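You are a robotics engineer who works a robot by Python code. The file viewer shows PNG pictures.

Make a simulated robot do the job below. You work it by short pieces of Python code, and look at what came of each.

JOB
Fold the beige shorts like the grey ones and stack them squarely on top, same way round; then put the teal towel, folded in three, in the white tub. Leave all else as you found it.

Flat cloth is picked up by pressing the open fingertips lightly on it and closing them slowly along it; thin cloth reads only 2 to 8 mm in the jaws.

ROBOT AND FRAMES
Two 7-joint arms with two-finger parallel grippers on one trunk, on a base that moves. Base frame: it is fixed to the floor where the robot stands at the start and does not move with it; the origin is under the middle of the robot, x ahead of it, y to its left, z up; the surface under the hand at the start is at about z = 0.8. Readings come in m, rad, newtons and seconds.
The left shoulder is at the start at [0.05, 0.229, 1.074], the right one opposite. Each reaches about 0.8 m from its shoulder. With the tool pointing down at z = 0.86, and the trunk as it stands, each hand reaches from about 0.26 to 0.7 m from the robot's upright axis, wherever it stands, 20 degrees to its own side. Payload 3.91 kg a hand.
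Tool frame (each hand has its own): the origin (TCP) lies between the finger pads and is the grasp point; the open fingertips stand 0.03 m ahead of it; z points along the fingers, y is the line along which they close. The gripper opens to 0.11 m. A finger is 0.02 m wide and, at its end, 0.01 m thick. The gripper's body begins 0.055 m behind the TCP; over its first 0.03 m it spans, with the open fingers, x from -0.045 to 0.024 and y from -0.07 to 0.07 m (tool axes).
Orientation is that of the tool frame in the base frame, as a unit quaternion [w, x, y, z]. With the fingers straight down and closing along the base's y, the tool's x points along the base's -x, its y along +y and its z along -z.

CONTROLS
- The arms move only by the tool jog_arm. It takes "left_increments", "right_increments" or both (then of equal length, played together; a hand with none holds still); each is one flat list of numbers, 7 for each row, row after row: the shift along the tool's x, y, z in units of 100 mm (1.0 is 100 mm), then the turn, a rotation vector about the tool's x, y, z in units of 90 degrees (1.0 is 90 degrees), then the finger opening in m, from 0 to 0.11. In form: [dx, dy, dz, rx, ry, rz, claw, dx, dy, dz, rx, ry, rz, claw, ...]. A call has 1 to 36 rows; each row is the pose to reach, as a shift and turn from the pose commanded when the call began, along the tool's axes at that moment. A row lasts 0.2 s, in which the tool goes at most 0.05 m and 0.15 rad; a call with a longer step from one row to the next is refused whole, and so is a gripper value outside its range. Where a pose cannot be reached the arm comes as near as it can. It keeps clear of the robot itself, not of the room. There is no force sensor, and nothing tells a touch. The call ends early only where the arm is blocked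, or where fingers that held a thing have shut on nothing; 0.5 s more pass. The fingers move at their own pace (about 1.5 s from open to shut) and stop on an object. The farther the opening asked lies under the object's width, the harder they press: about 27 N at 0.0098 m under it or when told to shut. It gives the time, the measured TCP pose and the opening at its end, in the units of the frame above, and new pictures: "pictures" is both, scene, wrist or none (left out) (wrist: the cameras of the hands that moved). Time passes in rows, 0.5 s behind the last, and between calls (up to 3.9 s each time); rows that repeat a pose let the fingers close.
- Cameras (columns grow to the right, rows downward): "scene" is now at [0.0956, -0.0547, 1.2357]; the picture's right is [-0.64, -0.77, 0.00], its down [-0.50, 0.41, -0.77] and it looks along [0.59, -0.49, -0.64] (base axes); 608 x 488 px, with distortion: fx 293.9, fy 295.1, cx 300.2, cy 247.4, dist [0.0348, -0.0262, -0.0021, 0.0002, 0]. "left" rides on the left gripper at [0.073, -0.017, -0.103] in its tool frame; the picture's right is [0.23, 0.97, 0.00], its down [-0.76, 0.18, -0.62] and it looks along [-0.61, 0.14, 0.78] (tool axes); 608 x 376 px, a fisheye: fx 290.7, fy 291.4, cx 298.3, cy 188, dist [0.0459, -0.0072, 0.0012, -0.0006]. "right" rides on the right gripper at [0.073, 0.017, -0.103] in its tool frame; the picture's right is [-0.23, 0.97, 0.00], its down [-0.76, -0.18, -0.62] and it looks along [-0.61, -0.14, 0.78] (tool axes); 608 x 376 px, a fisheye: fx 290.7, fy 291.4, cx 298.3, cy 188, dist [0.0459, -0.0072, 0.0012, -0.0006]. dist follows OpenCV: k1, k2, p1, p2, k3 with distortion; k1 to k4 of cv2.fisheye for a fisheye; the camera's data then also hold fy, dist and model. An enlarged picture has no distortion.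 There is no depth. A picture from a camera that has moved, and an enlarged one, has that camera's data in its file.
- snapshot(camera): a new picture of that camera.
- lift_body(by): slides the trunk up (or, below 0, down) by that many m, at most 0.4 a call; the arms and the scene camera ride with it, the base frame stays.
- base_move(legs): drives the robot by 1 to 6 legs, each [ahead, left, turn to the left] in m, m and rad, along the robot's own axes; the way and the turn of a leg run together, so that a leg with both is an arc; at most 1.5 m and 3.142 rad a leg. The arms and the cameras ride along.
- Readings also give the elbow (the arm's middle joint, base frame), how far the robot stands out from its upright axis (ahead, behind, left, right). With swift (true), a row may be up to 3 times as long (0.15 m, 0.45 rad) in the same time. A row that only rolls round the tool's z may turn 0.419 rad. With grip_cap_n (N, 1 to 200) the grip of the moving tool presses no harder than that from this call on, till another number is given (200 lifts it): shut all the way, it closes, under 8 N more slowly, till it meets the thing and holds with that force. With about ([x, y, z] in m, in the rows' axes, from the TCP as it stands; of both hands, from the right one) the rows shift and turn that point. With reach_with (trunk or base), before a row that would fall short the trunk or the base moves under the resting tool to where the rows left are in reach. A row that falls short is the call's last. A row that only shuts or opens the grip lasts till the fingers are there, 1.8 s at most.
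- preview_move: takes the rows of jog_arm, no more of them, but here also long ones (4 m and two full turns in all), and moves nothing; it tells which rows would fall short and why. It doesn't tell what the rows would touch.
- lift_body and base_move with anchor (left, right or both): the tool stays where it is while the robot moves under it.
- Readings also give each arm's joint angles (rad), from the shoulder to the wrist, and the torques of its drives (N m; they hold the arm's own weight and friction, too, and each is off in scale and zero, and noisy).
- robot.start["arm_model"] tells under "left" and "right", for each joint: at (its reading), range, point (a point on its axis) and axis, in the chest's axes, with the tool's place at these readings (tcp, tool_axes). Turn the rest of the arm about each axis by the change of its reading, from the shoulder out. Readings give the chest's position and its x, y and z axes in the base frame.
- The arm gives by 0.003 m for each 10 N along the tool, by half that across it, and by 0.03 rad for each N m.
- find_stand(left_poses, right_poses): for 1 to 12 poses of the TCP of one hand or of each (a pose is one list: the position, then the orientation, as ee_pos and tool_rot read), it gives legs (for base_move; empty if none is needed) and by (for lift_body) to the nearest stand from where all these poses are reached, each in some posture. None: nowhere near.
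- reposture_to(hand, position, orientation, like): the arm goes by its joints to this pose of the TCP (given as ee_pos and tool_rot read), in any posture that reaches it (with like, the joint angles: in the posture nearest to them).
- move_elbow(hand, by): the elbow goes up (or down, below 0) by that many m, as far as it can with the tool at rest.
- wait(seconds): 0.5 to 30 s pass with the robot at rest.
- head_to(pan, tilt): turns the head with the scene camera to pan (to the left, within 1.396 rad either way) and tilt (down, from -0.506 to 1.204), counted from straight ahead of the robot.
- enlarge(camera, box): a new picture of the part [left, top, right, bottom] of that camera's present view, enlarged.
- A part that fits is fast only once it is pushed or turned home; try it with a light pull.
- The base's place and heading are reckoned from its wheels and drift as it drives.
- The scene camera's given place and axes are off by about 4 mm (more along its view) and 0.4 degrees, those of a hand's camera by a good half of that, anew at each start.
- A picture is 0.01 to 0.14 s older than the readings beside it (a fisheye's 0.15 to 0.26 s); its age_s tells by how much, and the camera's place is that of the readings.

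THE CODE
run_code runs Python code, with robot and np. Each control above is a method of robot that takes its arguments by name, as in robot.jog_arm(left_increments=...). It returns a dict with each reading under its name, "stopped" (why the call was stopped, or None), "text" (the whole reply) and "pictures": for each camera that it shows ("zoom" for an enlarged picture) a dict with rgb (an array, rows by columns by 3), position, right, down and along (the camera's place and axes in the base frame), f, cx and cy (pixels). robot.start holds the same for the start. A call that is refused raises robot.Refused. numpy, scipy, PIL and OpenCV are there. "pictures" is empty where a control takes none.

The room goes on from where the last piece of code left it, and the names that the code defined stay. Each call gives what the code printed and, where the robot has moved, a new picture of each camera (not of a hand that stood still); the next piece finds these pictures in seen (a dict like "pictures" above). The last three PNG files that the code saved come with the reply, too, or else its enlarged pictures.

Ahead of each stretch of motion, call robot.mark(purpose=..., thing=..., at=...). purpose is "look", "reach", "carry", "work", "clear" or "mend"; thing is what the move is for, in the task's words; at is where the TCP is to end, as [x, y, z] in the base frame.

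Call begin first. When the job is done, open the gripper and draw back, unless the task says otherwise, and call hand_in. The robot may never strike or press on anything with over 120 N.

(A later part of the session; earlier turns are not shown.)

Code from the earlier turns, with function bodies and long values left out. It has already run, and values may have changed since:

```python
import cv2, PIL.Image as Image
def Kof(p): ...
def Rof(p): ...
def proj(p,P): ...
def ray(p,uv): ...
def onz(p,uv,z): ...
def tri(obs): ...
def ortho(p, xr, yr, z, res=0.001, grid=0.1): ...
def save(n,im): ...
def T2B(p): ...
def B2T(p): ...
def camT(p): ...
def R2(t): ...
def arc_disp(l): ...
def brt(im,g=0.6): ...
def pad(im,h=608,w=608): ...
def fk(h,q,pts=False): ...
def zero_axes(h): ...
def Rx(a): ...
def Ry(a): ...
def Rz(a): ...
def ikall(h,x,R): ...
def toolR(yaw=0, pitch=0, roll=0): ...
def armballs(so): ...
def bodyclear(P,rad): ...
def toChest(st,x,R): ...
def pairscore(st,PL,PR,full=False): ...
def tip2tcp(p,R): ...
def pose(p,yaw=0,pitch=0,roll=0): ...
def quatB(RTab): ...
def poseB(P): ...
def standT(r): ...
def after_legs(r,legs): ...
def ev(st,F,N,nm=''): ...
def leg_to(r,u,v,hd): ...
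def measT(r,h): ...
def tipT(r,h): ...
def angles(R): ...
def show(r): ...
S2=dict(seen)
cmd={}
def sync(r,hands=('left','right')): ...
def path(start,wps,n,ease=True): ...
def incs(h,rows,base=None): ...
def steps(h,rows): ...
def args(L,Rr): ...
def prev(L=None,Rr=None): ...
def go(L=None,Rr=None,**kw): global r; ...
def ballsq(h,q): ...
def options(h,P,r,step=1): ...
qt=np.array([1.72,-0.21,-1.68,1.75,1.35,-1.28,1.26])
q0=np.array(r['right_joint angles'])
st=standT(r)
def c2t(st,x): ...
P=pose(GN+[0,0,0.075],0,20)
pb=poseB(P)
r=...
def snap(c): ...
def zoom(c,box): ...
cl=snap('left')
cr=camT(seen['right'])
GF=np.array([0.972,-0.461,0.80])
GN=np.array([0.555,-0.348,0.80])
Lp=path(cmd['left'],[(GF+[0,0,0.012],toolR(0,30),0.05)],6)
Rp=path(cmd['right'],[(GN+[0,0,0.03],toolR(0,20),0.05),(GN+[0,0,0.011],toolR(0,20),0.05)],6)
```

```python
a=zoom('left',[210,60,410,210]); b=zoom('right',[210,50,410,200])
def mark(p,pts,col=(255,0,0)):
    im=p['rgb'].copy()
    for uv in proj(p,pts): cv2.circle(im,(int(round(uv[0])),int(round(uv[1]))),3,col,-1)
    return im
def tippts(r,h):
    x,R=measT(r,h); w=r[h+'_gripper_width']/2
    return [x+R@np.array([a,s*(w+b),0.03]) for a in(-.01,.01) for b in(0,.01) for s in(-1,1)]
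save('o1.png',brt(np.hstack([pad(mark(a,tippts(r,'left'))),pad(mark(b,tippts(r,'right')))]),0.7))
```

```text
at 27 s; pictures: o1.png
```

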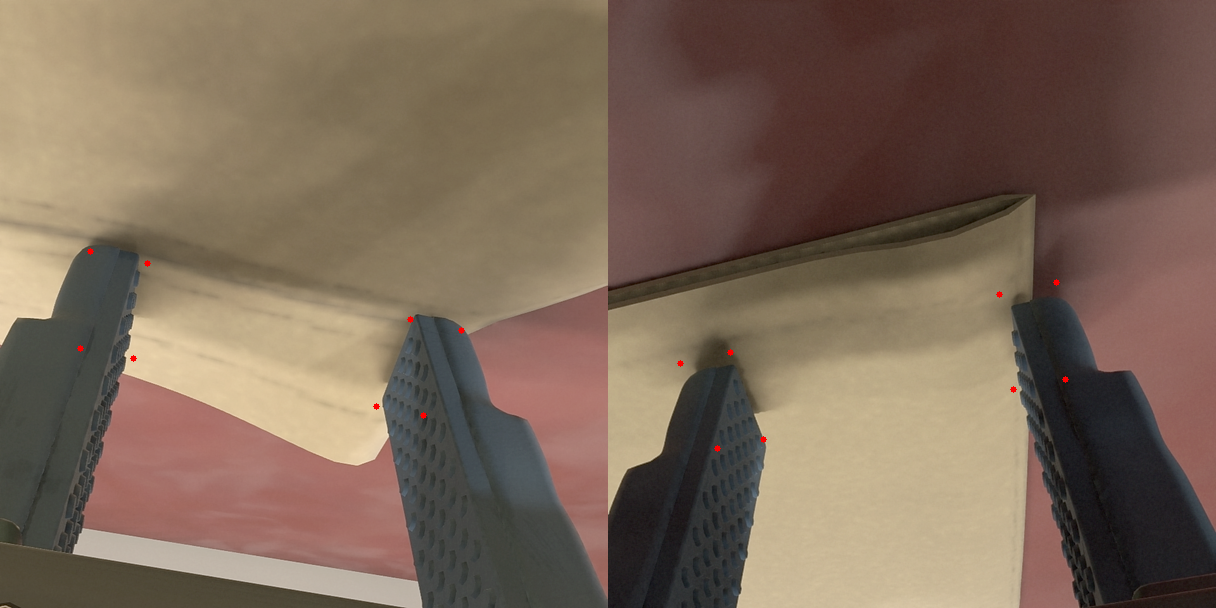

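```python
GN=np.array([0.553,-0.352,0.80])
Lp=path(cmd['left'],[(GF+[0,0,0.003],toolR(0,30),0.05)],3)
Rp=path(cmd['right'],[(GN+[0,0,0.007],toolR(0,20),0.05),(GN+[0,0,0.002],toolR(0,20),0.05)],3)
go(Lp,Rp)
```

```text
t 28.0 stopped None stand [  0.1998  -0.269  -44.0816   1.075 ]
left tip [ 0.9716 -0.46    0.8105] ypr [ 0.2 30.6 -0.1] w 0.049 q [ 1.51  0.58 -1.74  0.88 -1.98  1.15 -1.92] tau [10.45, -0.39, 1.67, -0.08, 0.55, -0.01, 0.0] elb [ 0.7  -0.21  1.05]
right tip [ 0.553  -0.3507  0.8086] ypr [ 0.2 20.8 -0.1] w 0.0503 q [ 1.6  -0.2  -1.78  1.77  1.2  -1.23  1.3 ] tau [7.34, 0.21, 0.85, 0.21, 0.78, -0.33, 0.18] elb [ 0.35 -0.62  1.08]
 err left [-0.0006  0.001   0.0073]
 err right [-0.0004  0.0014  0.0064]
at 28 s; pictures: scene, right
```

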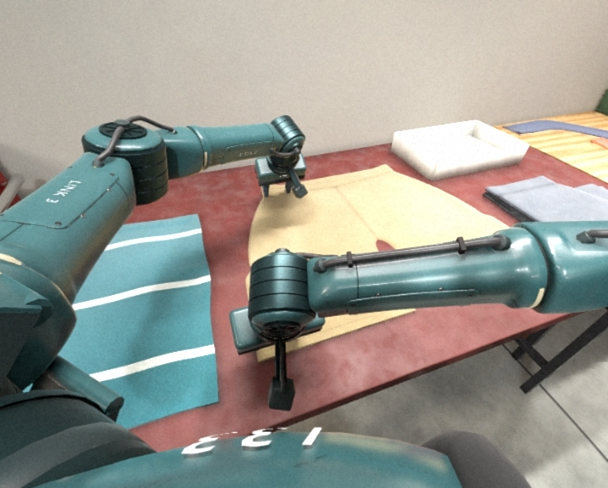

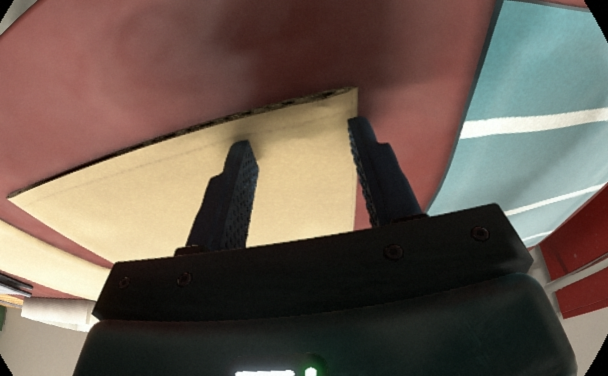

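```python
def closerows(h,p,R,w0,n=10,shift=(0,0,0),hold=4):
    p=np.asarray(p,float); rows=[]
    for i,w in enumerate(np.linspace(w0,0.013,n+1)[1:]):
        rows.append((tip2tcp(p+np.array(shift)*(i+1)/n,R),R,float(w)))
    rows+= [(rows[-1][0],R,0.0)]*hold
    return rows
robot.mark(purpose="work",thing="beige shorts, pinch the left side seam",at=list(T2B(cmd['left'][0])))
Lp=closerows('left',GF+[0,0,0.0068],toolR(0,30),0.05,hold=2)
Rp=closerows('right',GN+[0,0,0.0052],toolR(0,20),0.05,hold=2)
go(Lp,Rp)
a=zoom('left',[210,60,410,210]); b=zoom('right',[210,50,410,200])
save('o1.png',brt(np.hstack([pad(a['rgb']),pad(b['rgb'])]),0.7))
```

```text
t 36.9 stopped None stand [  0.1999  -0.2691 -44.0816   1.0745]
left tip [ 0.9704 -0.4611  0.8112] ypr [-0.2 30.1 -0.1] w 0.0064 q [ 1.51  0.59 -1.74  0.88 -1.97  1.15 -1.93] tau [14.32, 1.97, 2.82, -2.0, -0.28, 0.07, 0.0] elb [ 0.7  -0.21  1.05]
right tip [ 0.5534 -0.3515  0.8088] ypr [-0.2 20.4  0. ] w 0.0073 q [ 1.6  -0.2  -1.78  1.76  1.21 -1.24  1.3 ] tau [8.19, -0.13, 3.13, 0.05, 0.37, -0.13, 0.02] elb [ 0.35 -0.62  1.08]
 err left [-0.0017  0.      0.0044]
 err right [0.0002 0.0005 0.0035]
at 37 s; pictures: scene, right, left, o1.png
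```

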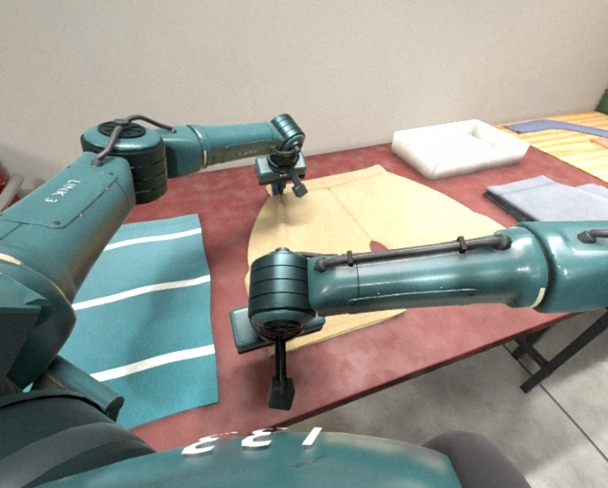

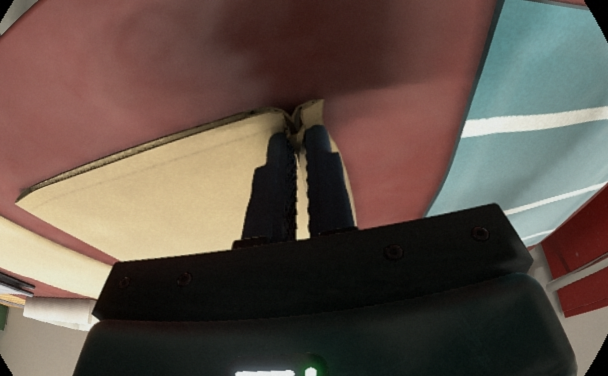

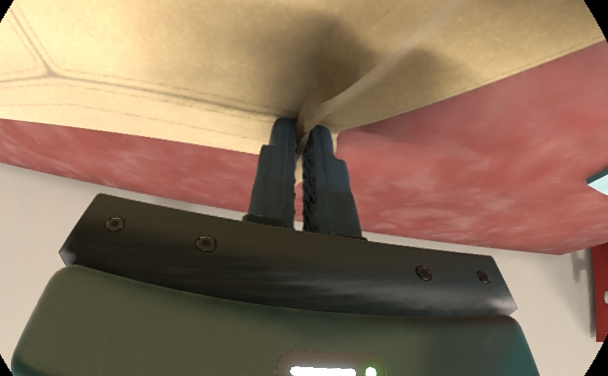

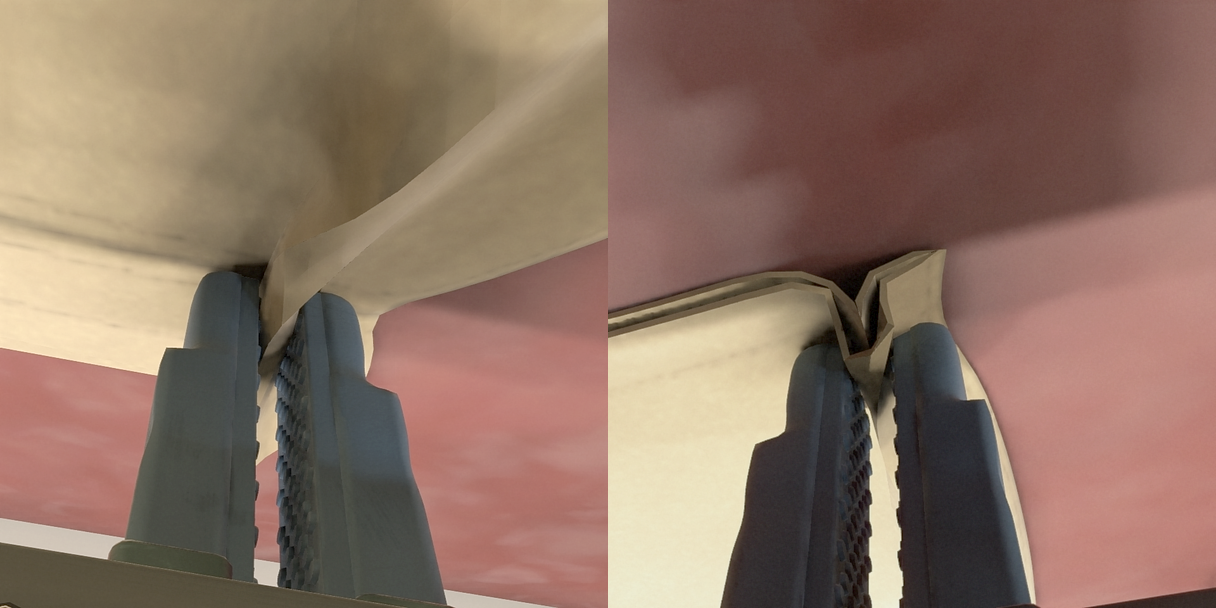

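```python
sc=snap('scene'); cr=snap('right'); cl=snap('left')
print(onz(sc,[(380,165),(372,242)],0.808), onz(cr,[(15,201)],0.806), onz(cl,[(50,75)],0.808))
c=-0.608; Z0=0.808
rf=GF[1]-c; rn=GN[1]-c; print(rf,rn)
def arcp(u,rad,th,cc=None): th=np.radians(th); return np.array([u,(c if cc is None else cc)+rad*np.cos(th),Z0+rad*np.sin(th)])
ths=[10,20,30,40,50]
Lp=path(cmd['left'],[(arcp(0.970,rf-0.003,t),toolR(0,30+t*0.08,-t*0.3),0) for t in ths],12)
Rp=path(cmd['right'],[(arcp(0.555,rn-0.003,t),toolR(0,20-t*0.1,0),0) for t in ths],12)
o=prev(Lp,Rp)
```

```text
[[ 1.0065 -0.7995  0.808 ]
 [ 0.7045 -0.6102  0.808 ]] [[ 0.5393 -0.5963  0.806 ]] [[ 0.9477 -0.6006  0.808 ]]
0.14699999999999996 0.256
steps [0.013 0.029] [0.024 0.009]
every row is in reach
at 37 s; pictures: scene
```

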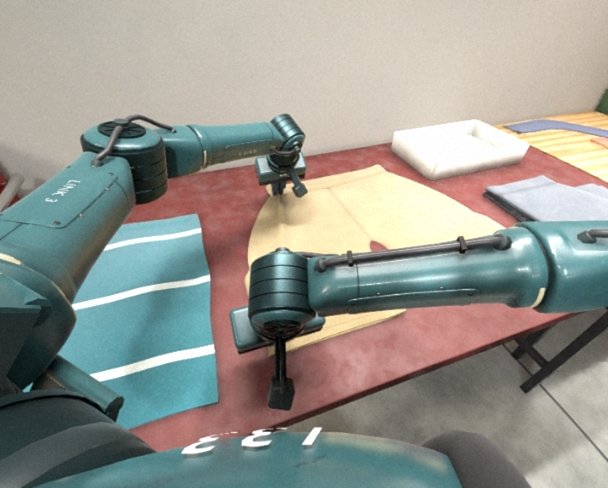

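```python
robot.mark(purpose="work",thing="beige shorts, fold the left half over the right",at=list(T2B(Lp[-1][0])))
go(Lp,Rp)
```

```text
t 39.8 stopped None stand [  0.1999  -0.2691 -44.0816   1.0736]
left tip [ 0.9694 -0.5145  0.9181] ypr [ -0.   34.1 -14.8] w 0.006 q [ 1.65  0.62 -1.65  0.99 -1.98  1.13 -1.82] tau [19.19, 0.95, 5.15, -0.59, -0.6, -0.43, 0.01] elb [ 0.7  -0.2   1.09]
right tip [ 0.5542 -0.4463  1.0019] ypr [ 0.  15.3  0.2] w 0.006 q [ 1.85  0.04 -1.4   1.67  1.66 -1.55  0.9 ] tau [12.23, 1.07, 5.71, -1.38, -0.16, 0.18, 0.05] elb [ 0.3  -0.67  1.16]
 err left [-0.0006  0.0009 -0.0002]
 err right [-0.001 -0.001  0.   ]
at 40 s; pictures: scene, right, left
```

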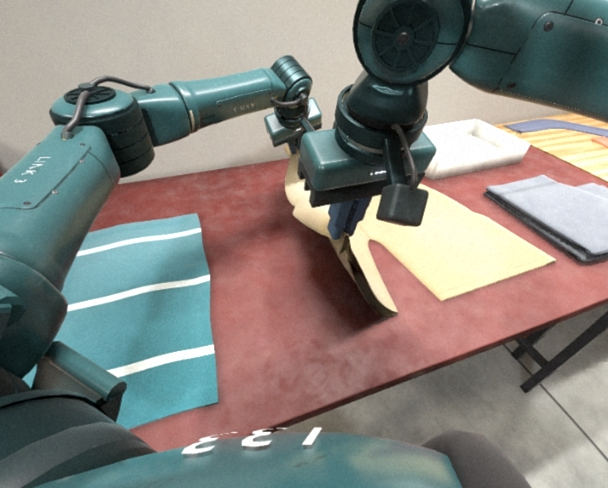

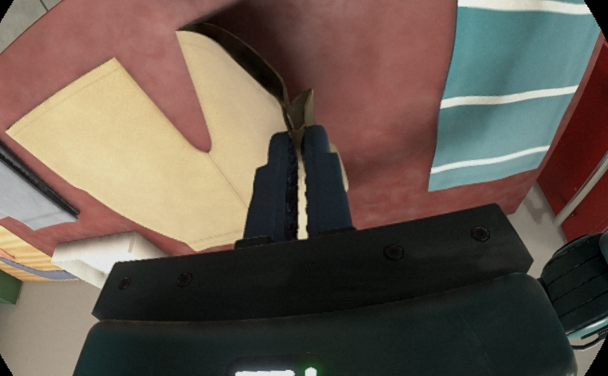

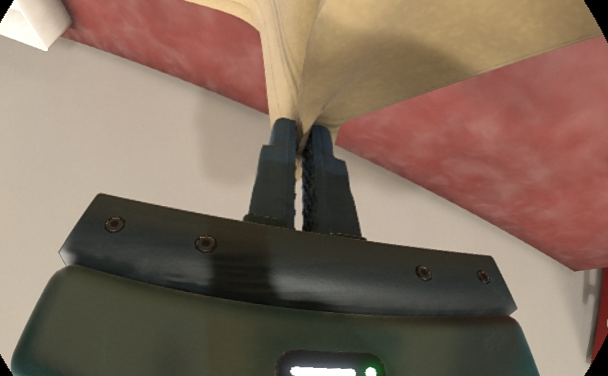

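```python
sc=camT(seen['scene']); print(onz(sc,[(555,261),(443,299),(371,238),(397,314)],0.806))
st=standT(r); l=leg_to(r,st[0]+0.002,st[1]-0.155,st[2]); print(l)
robot.mark(purpose="work",thing="beige shorts, fold the left half over the right",at=list(T2B(cmd['left'][0]+[0,-0.155,0])))
r=robot.base_move(legs=[l]); show(r); sync(r)
```

```text
[[ 0.5396 -0.9285  0.806 ]
 [ 0.5309 -0.6567  0.806 ]
 [ 0.7181 -0.6149  0.806 ]
 [ 0.5288 -0.5624  0.806 ]]
[0.10926739834942167, -0.10995287926174922, 0.0]
t 42.3 stopped None stand [  0.2071  -0.424  -43.8524   1.0737]
left tip [ 0.9725 -0.6708  0.9178] ypr [ -0.1  34.1 -14.7] w 0.006 q [ 1.65  0.62 -1.65  0.99 -1.98  1.13 -1.82] tau [19.09, 0.06, 5.36, -1.1, -0.56, -0.41, -0.01] elb [ 0.71 -0.36  1.09]
right tip [ 0.5572 -0.6025  1.0013] ypr [-0.1 15.3  0.2] w 0.006 q [ 1.85  0.04 -1.4   1.67  1.66 -1.55  0.9 ] tau [12.41, 1.37, 5.95, -1.55, -0.14, 0.09, -0.02] elb [ 0.3  -0.82  1.16]
at 43 s; pictures: scene, right, left
```

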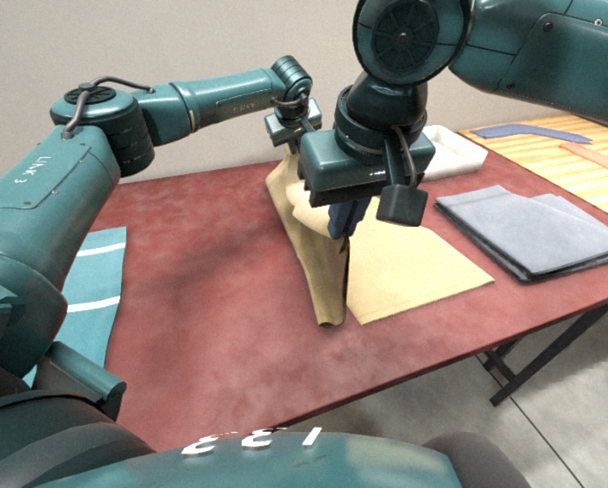

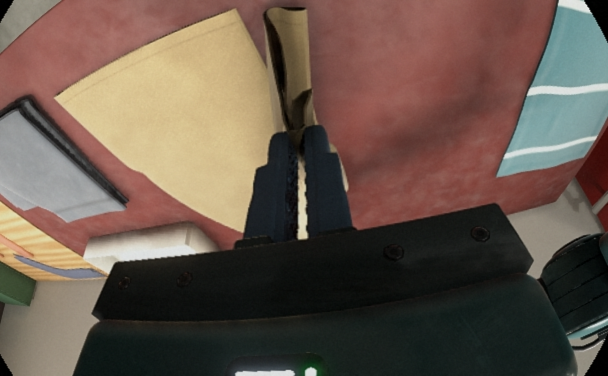

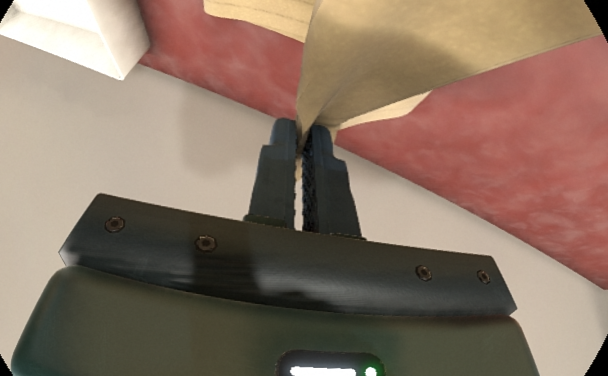

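```python
sc=camT(seen['scene']);cr=camT(seen['right']);cl=camT(seen['left'])
print(onz(sc,[(494,281),(362,323),(330,326)],0.806)); print(onz(cr,[(55,97),(236,9),(266,9),(307,9)],0.806)); print(onz(cl,[(205,14)],0.812))
cn=-0.615
Rp=path(cmd['right'],[(arcp(0.557,0.245,t,cn),toolR(0,15-(t-95)*0.15,(t-95)*0.4),0) for t in (98,108,118,128)],9)
o=prev(None,Rp)
print(np.linalg.norm(tipT(r,'left')-(Rp[-1][0]+0.03*Rp[-1][1][:,2])),[round(float(np.linalg.norm(tipT(r,'left')-(x[0]+0.03*x[1][:,2]))),3) for x in Rp], np.linalg.norm(GF-GN))
```

```text
[[ 0.5389 -0.9303  0.806 ]
 [ 0.5344 -0.6544  0.806 ]
 [ 0.5457 -0.6018  0.806 ]]
[[ 0.548  -0.9342  0.806 ]
 [ 0.5394 -0.6512  0.806 ]
 [ 0.5485 -0.6219  0.806 ]
 [ 0.5593 -0.5813  0.806 ]]
[[ 1.0191 -0.7962  0.812 ]]
steps None [0.03  0.049]
every row is in reach
0.4342519284178685 [0.432, 0.435, 0.437, 0.436, 0.434, 0.433, 0.433, 0.434, 0.434] 0.43294572408097526
at 43 s; pictures: scene
```

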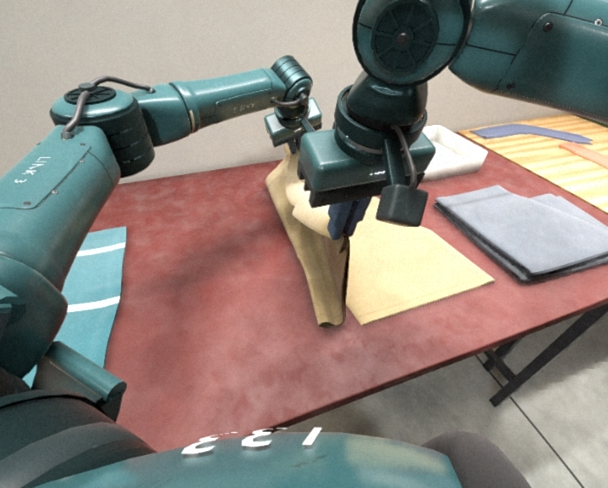

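```python
Rp=path(cmd['right'],[(arcp(0.563,0.247,t,cn),toolR(0,15-(t-95)*0.15,(t-95)*0.4),0) for t in (98,108,118,128)],9)
robot.mark(purpose="work",thing="beige shorts, fold the left half over the right",at=list(T2B(Rp[-1][0])))
go(None,Rp)
F=(cmd['left'][0],cmd['left'][1]);N=(cmd['right'][0],cmd['right'][1])
for st in[(0.207,-0.62,-44,1.074),(0.207,-0.68,-44,1.074),(0.21,-0.72,-35,1.074),(0.215,-0.78,-28,1.074)]:
    ev(st,F,N,'B2')
    ev(st,pose((0.972,-0.742,0.83),0,25,40),pose((0.57,-0.872,0.83),0,10,55),'end')
```

```text
t 45.7 stopped None stand [  0.2071  -0.4244 -43.8524   1.0737]
left tip [ 0.9724 -0.6709  0.9179] ypr [  0.   34.1 -14.7] w 0.006 q [ 1.65  0.62 -1.65  0.99 -1.98  1.13 -1.82] tau [19.35, -0.16, 5.41, -0.8, -0.53, -0.34, 0.0] elb [ 0.71 -0.36  1.09]
right tip [ 0.5628 -0.7669  1.0026] ypr [-0.1  9.8 12.9] w 0.0059 q [ 1.71  0.3  -1.33  1.35  1.8  -1.64  0.36] tau [15.21, 0.42, 5.95, -0.32, 0.05, 0.06, 0.05] elb [ 0.25 -0.88  1.12]
 err left [-0.0001 -0.0001  0.0001]
 err right [-0.0001  0.0003  0.    ]
B2 (0.207, -0.62, -44, 1.074) clear 0.207 L 0.467 0.462 (array([ 0.8,  1. , -0.4,  1.5,  0.7, -1.5,  1. ]), array([ 2.5, -0.1, -2.1,  1.6,  2.7, -1. ,  0.4]))
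end (0.207, -0.62, -44, 1.074) none 
B2 (0.207, -0.68, -44, 1.074) clear 0.158 L 0.454 0.467 (array([ 0.6,  0.9,  0. ,  1.6,  0.7, -1.6,  0.8]), array([ 2.4, -0.2, -1.9,  1.5,  2.5, -1. ,  0.6]))
end (0.207, -0.68, -44, 1.074) clear 0.221 L 0.582 0.494 (array([ 1.5,  0.5, -1.9,  0.8,  1. , -1.6,  0.9]), array([ 1.6,  0.2, -1.9,  1.4,  2.7, -0.9, -0.1]))
B2 (0.21, -0.72, -35, 1.074) clear 0.161 L 0.472 0.445 (array([ 0.9,  1.1, -0.6,  1.5,  0.9, -1.4,  0.9]), array([ 2.5, -0.1, -2. ,  1.6,  2.6, -0.9,  0.7]))
end (0.21, -0.72, -35, 1.074) clear 0.209 L 0.592 0.444 (array([ 1.5,  0.3, -2. ,  0.6, -2. ,  1.5, -2.3]), array([ 1.6,  0.4, -2. ,  1.6,  2.7, -0.7, -0.1]))
B2 (0.215, -0.78, -28, 1.074) clear 0.133 L 0.484 0.441 (array([ 0.8,  0.8, -0.2,  1.4,  0.7, -1.5,  0.6]), array([ 2.4, -0.1, -1.9,  1.7,  2.4, -0.9,  1. ]))
end (0.215, -0.78, -28, 1.074) clear 0.205 L 0.586 0.401 (array([ 1.6,  0.3, -2. ,  0.7,  1.1, -1.5,  0.8]), array([ 1.9,  0.2, -2.4,  1.8, -2.6, -0.4, -0.8]))
at 46 s; pictures: scene, right
```

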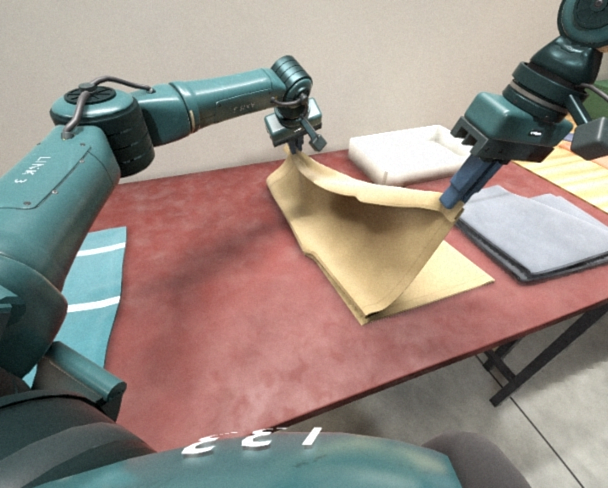

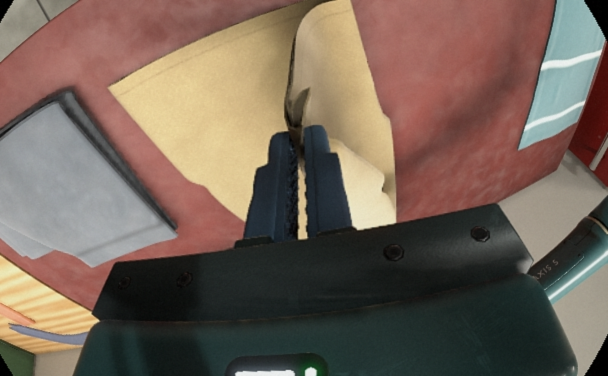

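```python
l=leg_to(r,0.21,-0.75,-36); print(l)
ev((0.21,-0.75,-36,1.074),F,N);ev((0.21,-0.75,-36,1.074),pose((0.972,-0.742,0.85),0,28,50),pose((0.57,-0.872,0.84),0,10,55),'end')
r=robot.base_move(legs=[l],anchor='both'); show(r)
for h in('left','right'): print(measT(r,h)[0]-cmd[h][0])
sync(r)
r=robot.head_to(pan=0.6,tilt=0.75)
```

```text
[0.21135906817176983, -0.2480066502550167, 0.1370502284110961]
 (0.21, -0.75, -36, 1.074) clear 0.132 L 0.466 0.457 (array([ 0.7,  0.9, -0.1,  1.5,  0.8, -1.5,  0.7]), array([ 2.3, -0.2, -1.8,  1.6,  2.3, -1. ,  0.9]))
end (0.21, -0.75, -36, 1.074) clear 0.197 L 0.576 0.438 (array([ 1.6,  0.4, -2. ,  0.8,  1. , -1.7,  0.8]), array([ 1.9,  0.1, -2.4,  1.7, -2.7, -0.6, -0.7]))
t 52.9 stopped None stand [  0.2021  -0.7558 -36.9769   1.0735]
left tip [ 0.969  -0.6835  0.9181] ypr [ -0.5  33.7 -14.8] w 0.006 q [ 1.66  1.32 -1.61  1.53 -1.87  1.06 -2.14] tau [12.38, -0.07, 7.25, -0.15, -0.37, -0.38, 0.0] elb [ 0.64 -0.42  1.08]
right tip [ 0.5588 -0.7751  1.0025] ypr [-0.7 10.1 13.1] w 0.0059 q [ 1.84 -0.17 -1.35  1.57  1.77 -1.46  1.18] tau [11.45, 1.72, 6.4, -1.25, 0.02, 0.27, 0.02] elb [ 0.38 -1.08  1.16]
[-0.0033 -0.0125  0.0004]
[-0.0043 -0.0079 -0.0001]
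at 54 s; pictures: scene, right, left
```

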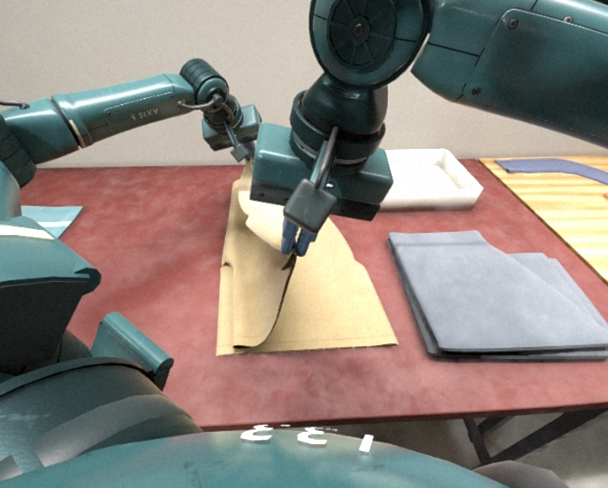

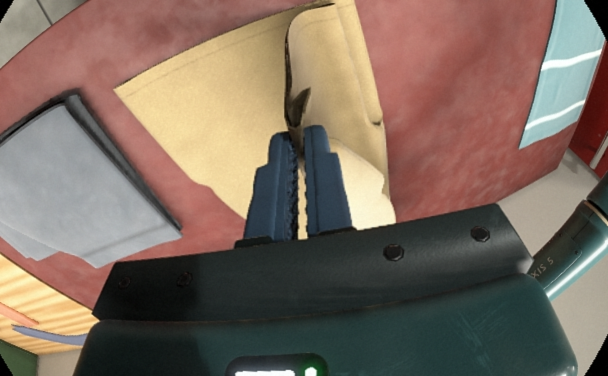

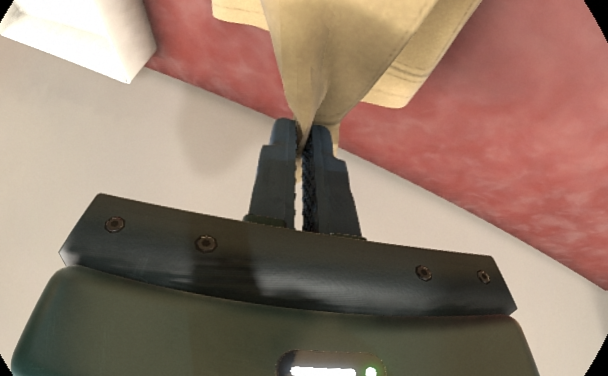

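```python
sc=camT(seen['scene']);cr=camT(seen['right']);cl=camT(seen['left'])
print('hem outer, inner, top inner',onz(sc,[(398,345),(216,355),(233,345)],0.806)); print(onz(cr,[(113,89),(353,0)],0.806)); print('waist corner, crease',onz(cl,[(213,16),(405,107)],0.812))
print('tub near-left rim / bottom', onz(cl,[(130,83)],0.865),onz(cl,[(150,64)],0.802))
print('grey', onz(sc,[(388,233),(478,231),(438,348)],0.828))
zs=zoom('scene',[190,150,430,380])
save('o1.png',ortho(zs,(0.45,1.08),(-1.05,-0.5),0.808,0.001,0.05))
```

```text
hem outer, inner, top inner [[ 0.539  -0.9371  0.806 ]
 [ 0.5342 -0.6562  0.806 ]
 [ 0.5495 -0.6798  0.806 ]]
[[ 0.5458 -0.9376  0.806 ]
 [ 0.5497 -0.6535  0.806 ]]
waist corner, crease [[ 1.0134 -0.8008  0.812 ]
 [ 1.0233 -0.6129  0.812 ]]
tub near-left rim / bottom [[ 1.0948 -0.8853  0.865 ]] [[ 1.1464 -0.9187  0.802 ]]
grey [[ 0.7811 -0.9805  0.828 ]
 [ 0.7788 -1.1712  0.828 ]
 [ 0.5203 -0.9856  0.828 ]]
at 54 s; pictures: o1.png
```

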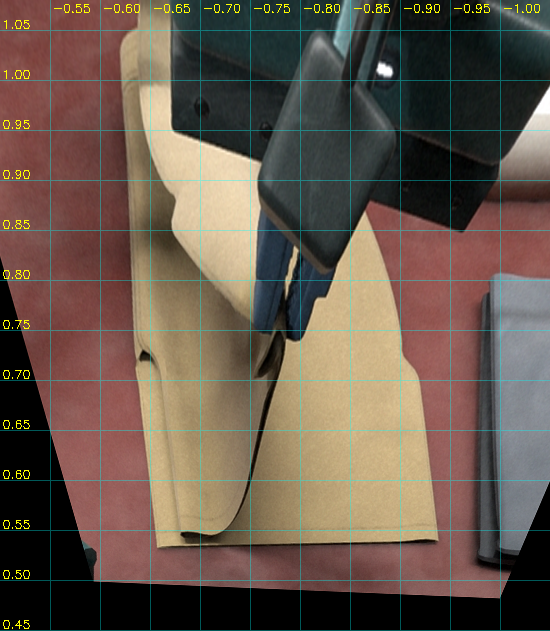

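```python
Lp=path(cmd['left'],[((0.970,-0.722,0.885),toolR(0,31,20),0),((0.972,-0.742,0.85),toolR(0,28,48),0)],12)
Rp=path(cmd['right'],[((0.564,-0.845,0.93),toolR(0,10,32),0),((0.568,-0.888,0.85),toolR(0,8,48),0)],12)
o=prev(Lp,Rp)
if 'every row' in o['text']:
    robot.mark(purpose="work",thing="beige shorts, lay the left half on the right",at=list(T2B(Rp[-1][0])))
    go(Lp,Rp)
```

```text
steps [0.012 0.117] [0.022 0.067]
every row is in reach
t 57.1 stopped None stand [  0.2021  -0.7558 -36.9769   1.0739]
left tip [ 0.9717 -0.7417  0.8497] ypr [-0.2 27.8 47.9] w 0.005 q [ 1.55  0.51 -1.92  0.85 -2.21  1.66 -2.31] tau [19.52, 1.03, 3.4, -1.72, -0.85, 0.32, -0.07] elb [ 0.69 -0.66  1.06]
right tip [ 0.5678 -0.8876  0.8504] ypr [-0.4  7.7 48. ] w 0.0058 q [ 1.18  0.34 -1.33  1.64  1.84 -1.12  0.55] tau [13.01, -0.66, 5.82, 2.02, 0.44, 0.34, -0.02] elb [ 0.28 -1.2   0.97]
 err left [-0.0003  0.0004 -0.0002]
 err right [-0.0002  0.0005  0.0004]
at 57 s; pictures: scene, right, left
```

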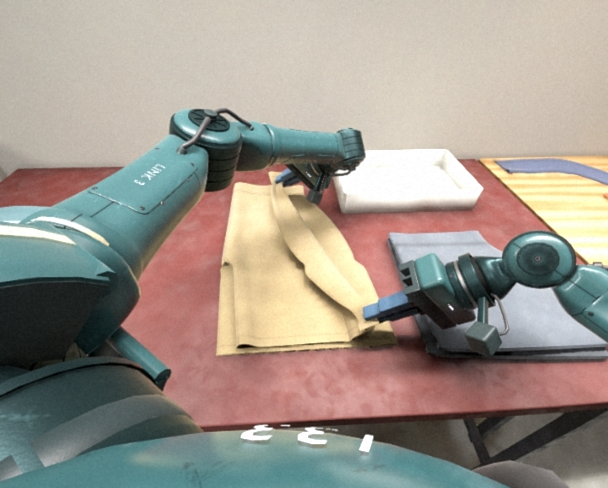

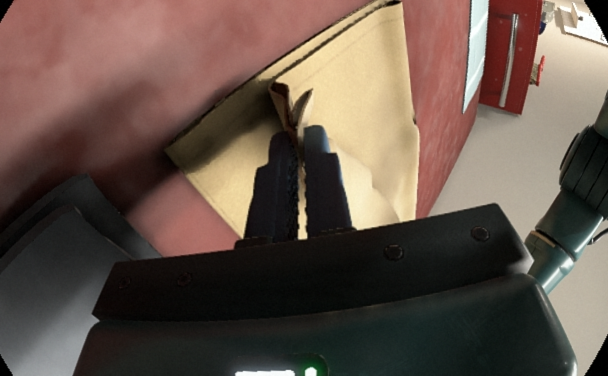

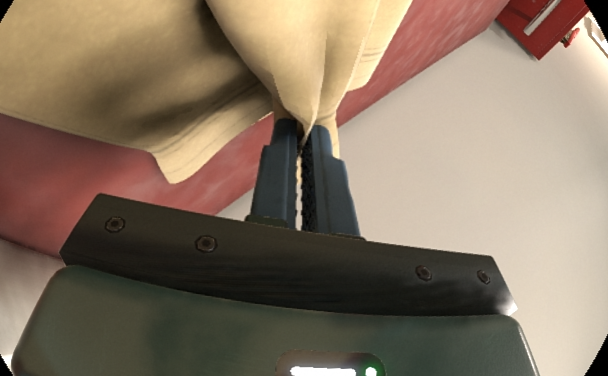

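```python
zs=zoom('scene',[200,160,420,370])
```

```text
at 58 s; pictures: 090_zoom.png
```

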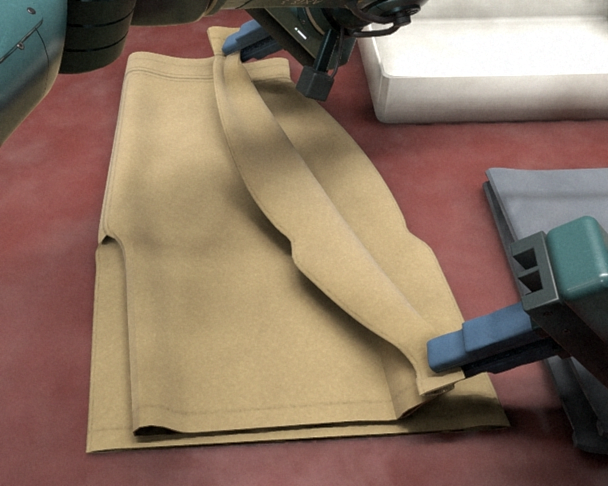

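```python
def tipc(h): return cmd[h][0]+0.03*cmd[h][1][:,2]
Rl,Rr_=cmd['left'][1],cmd['right'][1]; tl,tr=tipc('left'),tipc('right')
Lp=[(cmd['left'][0],Rl,0.035)]+path([cmd['left'][0],Rl,0.035],[(tl-0.045*Rl[:,2],Rl,0.04),((0.90,-0.76,0.96),toolR(0,28,25),0.05)],7)
Rp=[(cmd['right'][0],Rr_,0.035)]+path([cmd['right'][0],Rr_,0.035],[(tr-0.045*Rr_[:,2],Rr_,0.04),((0.58,-0.96,0.96),toolR(0,8,25),0.05)],7)
o=prev(Lp,Rp)
if 'every row' in o['text']:
    robot.mark(purpose="clear",thing="beige shorts",at=list(T2B(Rp[-1][0])))
    go(Lp,Rp)
    zs=zoom('scene',[200,160,420,370])
```

```text
steps [0.026 0.101] [0.025 0.101]
every row is in reach
t 60.4 stopped None stand [  0.2021  -0.7558 -36.9769   1.0732]
left tip [ 0.8995 -0.7599  0.9606] ypr [-0.3 28.1 25. ] w 0.0502 q [ 1.8   0.82 -1.71  1.45 -2.04  1.82 -2.09] tau [15.64, -1.21, 5.89, -1.65, -0.5, 0.22, -0.08] elb [ 0.69 -0.56  1.12]
right tip [ 0.5795 -0.9597  0.9608] ypr [-0.1  7.7 24.8] w 0.0487 q [ 1.58  0.3  -1.32  1.57  1.84 -1.45  0.68] tau [13.44, 0.43, 6.04, 0.08, 0.2, 0.44, 0.02] elb [ 0.3  -1.21  1.08]
 err left [-0.0006  0.0002  0.0006]
 err right [-0.0004  0.0004  0.0009]
at 60 s; pictures: scene, right, left, 093_zoom.png
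```

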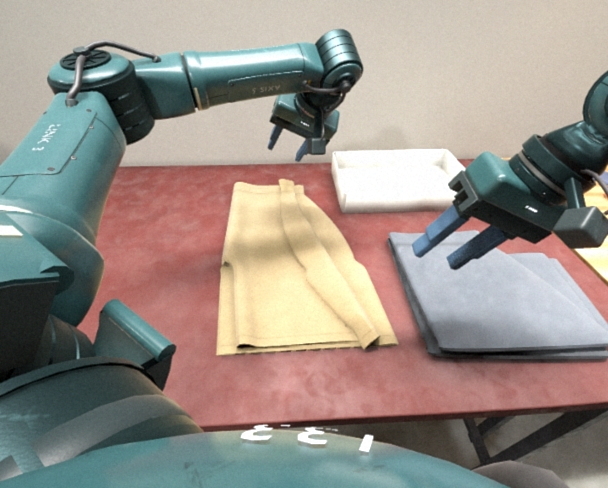

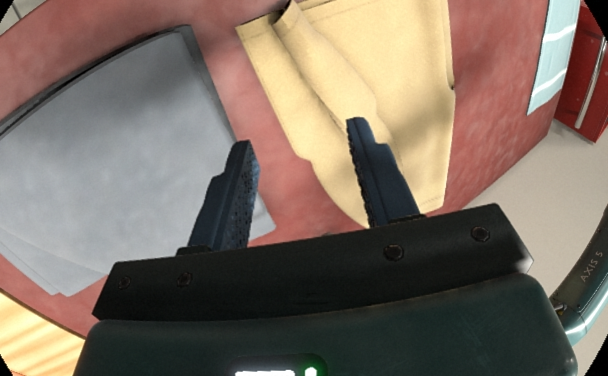

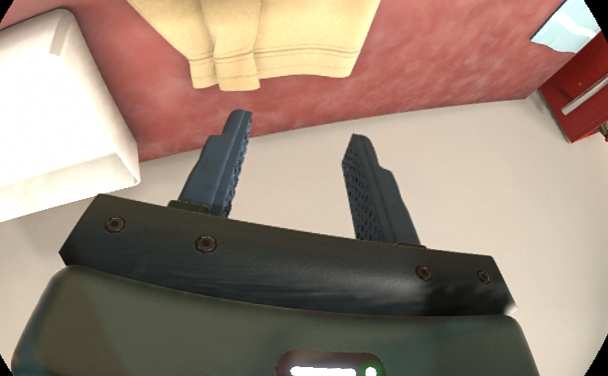

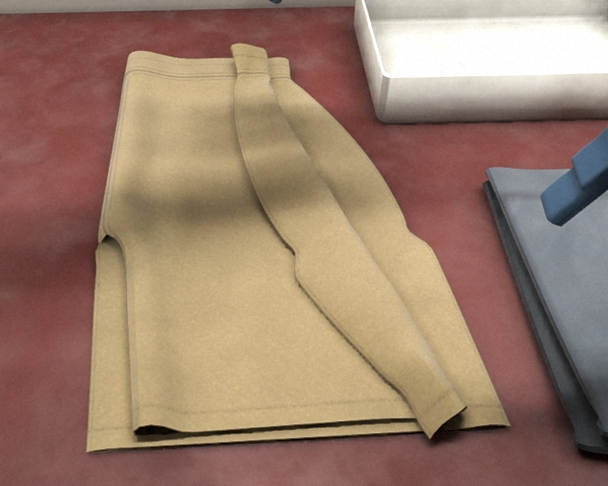

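```python
zr=zoom('right',[220,0,470,240]); zl=zoom('left',[120,0,400,130]); zh=zoom('scene',[320,290,410,365])
save('o1.png',np.hstack([ortho(zs,(0.48,1.06),(-1.0,-0.55),0.818,0.001,0.05),ortho(zr,(0.48,1.06),(-1.0,-0.55),0.818,0.001,0.05),ortho(zl,(0.48,1.06),(-1.0,-0.55),0.818,0.001,0.05)]))
save('o2.png',np.hstack([pad(zr['rgb']),pad(zh['rgb'])]))
```

```text
at 60 s; pictures: o1.png, o2.png
```

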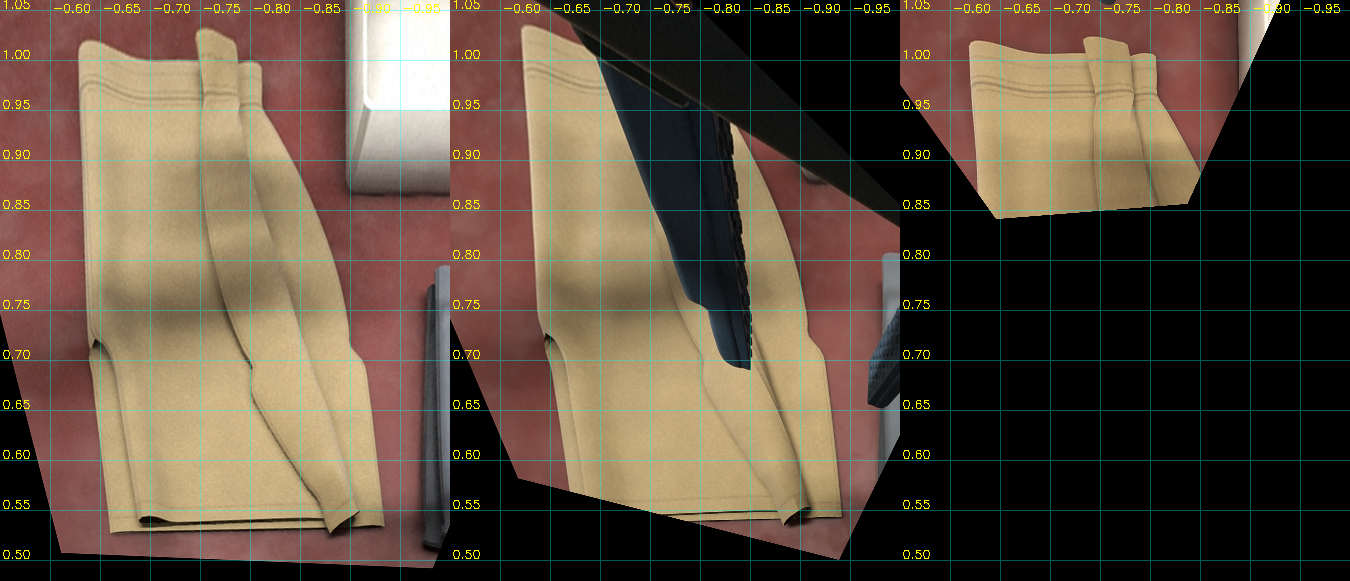

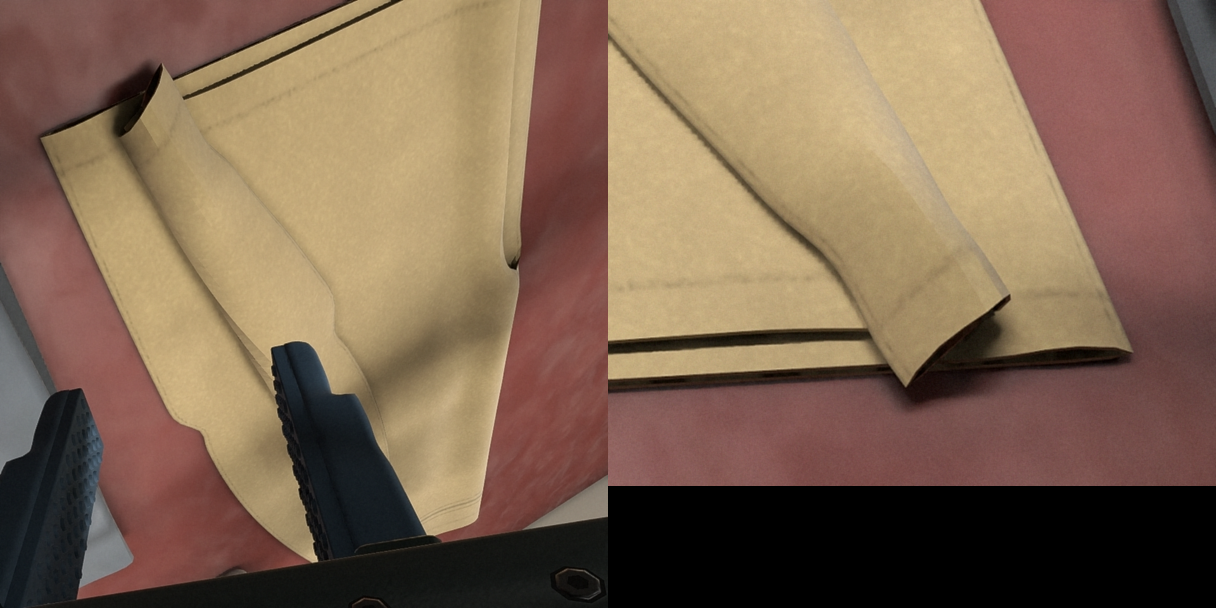

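```python
SL=np.array([0.875,-0.718,0.8135]); SR=np.array([0.62,-0.792,0.8115])
Lp=path(cmd['left'],[(SL+[0,0,0.035],toolR(0,30,0),0.013),(SL,toolR(0,30,0),0.0)],9)
Rp=path(cmd['right'],[(SR+[0,-0.01,0.04],toolR(0,20,0),0.013),(SR,toolR(0,20,0),0.0)],9)
def fixw(rows): return [(x,R,(w if w>=0.0125 else 0.0)) for x,R,w in rows]
Lp=fixw(Lp);Rp=fixw(Rp)
o=prev(Lp,Rp)
if 'every row' in o['text']:
    robot.mark(purpose="mend",thing="beige shorts, turned-back strip at the side seam",at=list(T2B(Rp[-1][0])))
    go(Lp,Rp)
```

```text
steps [0.023 0.079] [0.036 0.083]
every row is in reach
t 62.6 stopped None stand [  0.2021  -0.7558 -36.9769   1.0731]
left tip [ 0.8744 -0.7173  0.8133] ypr [ 0.  30.1  0.1] w 0.0 q [ 1.5   1.23 -1.7   1.82 -2.17  1.25 -1.76] tau [11.44, 1.71, 6.38, 0.43, -0.42, -0.02, -0.02] elb [ 0.65 -0.45  1.06]
right tip [ 0.6193 -0.7916  0.8121] ypr [ 0.  19.8  0.1] w 0.0 q [ 1.58 -0.3  -1.75  1.49  1.27 -1.25  1.23] tau [11.0, 0.34, 5.85, -0.27, -0.27, 0.1, 0.02] elb [ 0.4  -1.05  1.07]
 err left [-0.0006  0.0006 -0.0002]
 err right [-0.0006  0.0003  0.0006]
at 63 s; pictures: scene, right, left
```

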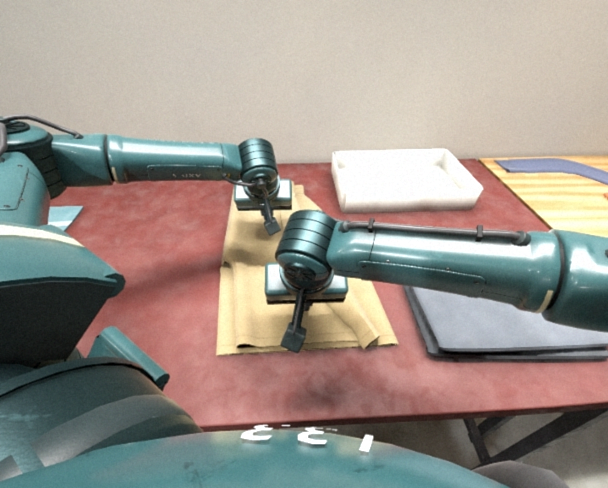

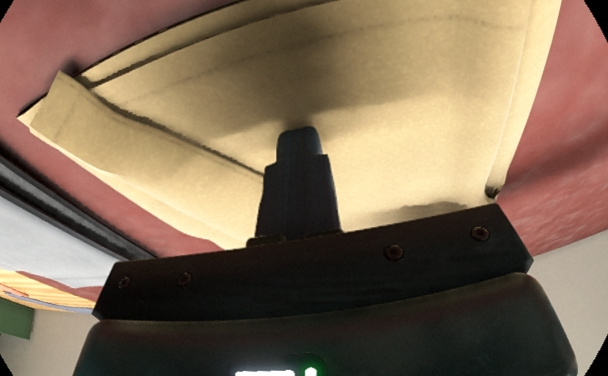

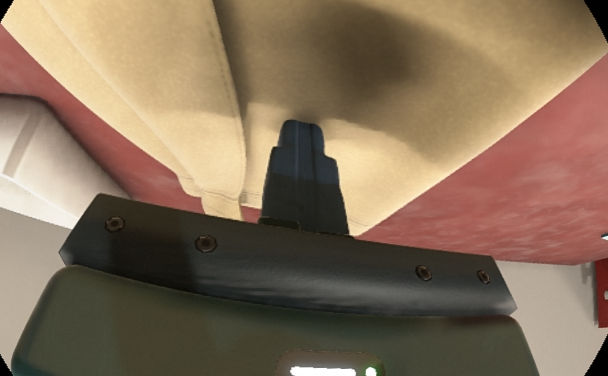

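```python
EL=np.array([0.90,-0.848,0.815]); ER=np.array([0.66,-0.942,0.814])
SL2=SL+[0,0,0.002]; SR2=SR+[0,0,0.0025]
Lp=path(cmd['left'],[(SL2+(EL-SL2)*0.06,toolR(0,30,0),0),(SL2+(EL-SL2)*0.55,toolR(0,30,0),0.0)],7)
Rp=path(cmd['right'],[(SR2+(ER-SR2)*0.06,toolR(0,20,0),0),(SR2+(ER-SR2)*0.55,toolR(0,20,0),0.0)],7)
go(Lp,Rp)
```

```text
t 64.3 stopped None stand [  0.2021  -0.7558 -36.9769   1.0741]
left tip [ 0.8886 -0.7902  0.8155] ypr [ 0.  30.1  0.1] w 0.0 q [ 1.52  1.   -1.72  1.64 -2.14  1.28 -1.72] tau [13.82, 0.77, 6.25, -0.33, -0.56, -0.06, 0.05] elb [ 0.68 -0.51  1.06]
right tip [ 0.6415 -0.8732  0.8142] ypr [ 0.1 19.8  0.2] w 0.0 q [ 1.59 -0.11 -1.75  1.51  1.3  -1.2   1.05] tau [13.02, 0.12, 5.59, -0.43, -0.27, 0.2, 0.04] elb [ 0.38 -1.11  1.08]
 err left [-0.0002 -0.0007  0.0003]
 err right [-0.0004  0.0012  0.0002]
at 64 s; pictures: scene, right, left
```

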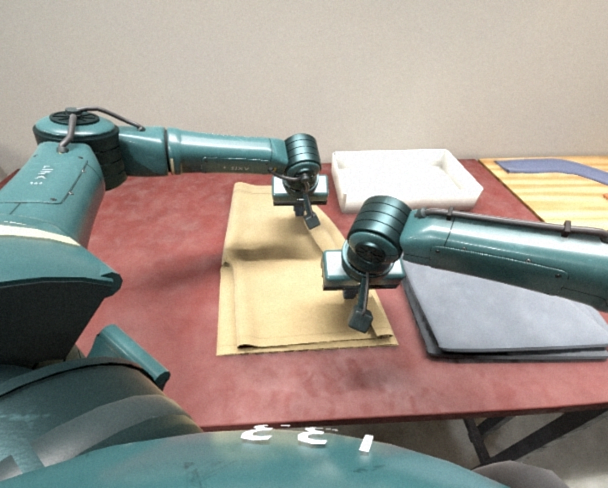

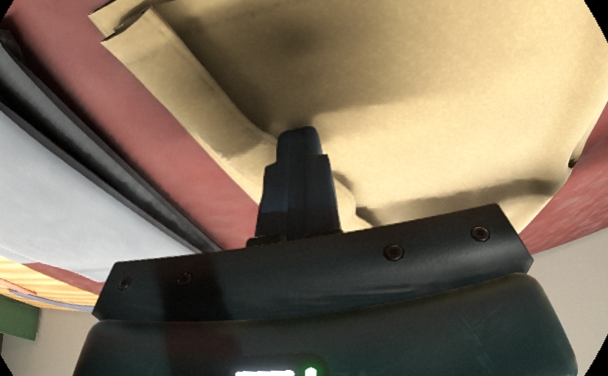

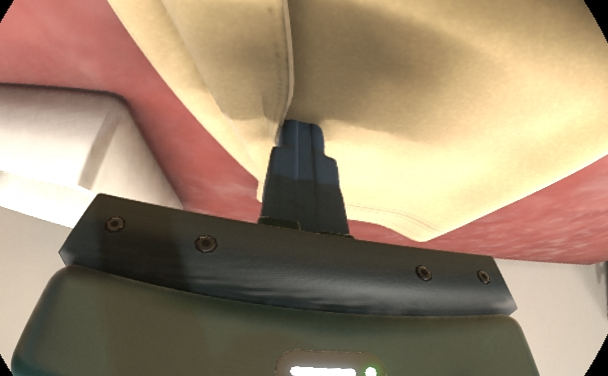

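```python
Lp=path(cmd['left'],[(EL+[0,-0.004,0],toolR(0,30,0),0)],5)
Rp=path(cmd['right'],[(ER+[0,-0.004,0],toolR(0,20,0),0)],5)
Lp+=path(Lp[-1],[(EL+[-0.02,0,0.05],toolR(0,30,0),0),((0.83,-0.78,0.93),toolR(0,25,0),0)],6)
Rp+=path(Rp[-1],[(ER+[0,-0.006,0.05],toolR(0,20,0),0),((0.66,-0.98,0.93),toolR(0,15,0),0)],6)
o=prev(Lp,Rp)
if 'every row' in o['text']:
    go(Lp,Rp); zs=zoom('scene',[200,160,420,370])
```

```text
steps [0.033 0.027] [0.026 0.031]
every row is in reach
t 67.3 stopped None stand [  0.2021  -0.7558 -36.9769   1.074 ]
left tip [ 0.8297 -0.7796  0.9302] ypr [-0.3 25.2 -0.1] w 0.0 q [ 1.72  1.08 -1.58  1.84 -1.9   1.59 -1.76] tau [12.68, -0.98, 6.58, -1.18, -0.43, 0.0, 0.01] elb [ 0.67 -0.49  1.1 ]
right tip [ 0.6602 -0.9794  0.9301] ypr [ 0.3 15.   0.2] w 0.0 q [ 1.74  0.05 -1.58  1.35  1.58 -1.4   0.66] tau [13.61, 1.26, 5.46, -1.01, -0.22, 0.29, 0.02] elb [ 0.35 -1.15  1.13]
 err left [-0.0003  0.0006  0.0001]
 err right [0.0002 0.0004 0.0001]
at 67 s; pictures: scene, right, left, 105_zoom.png
```

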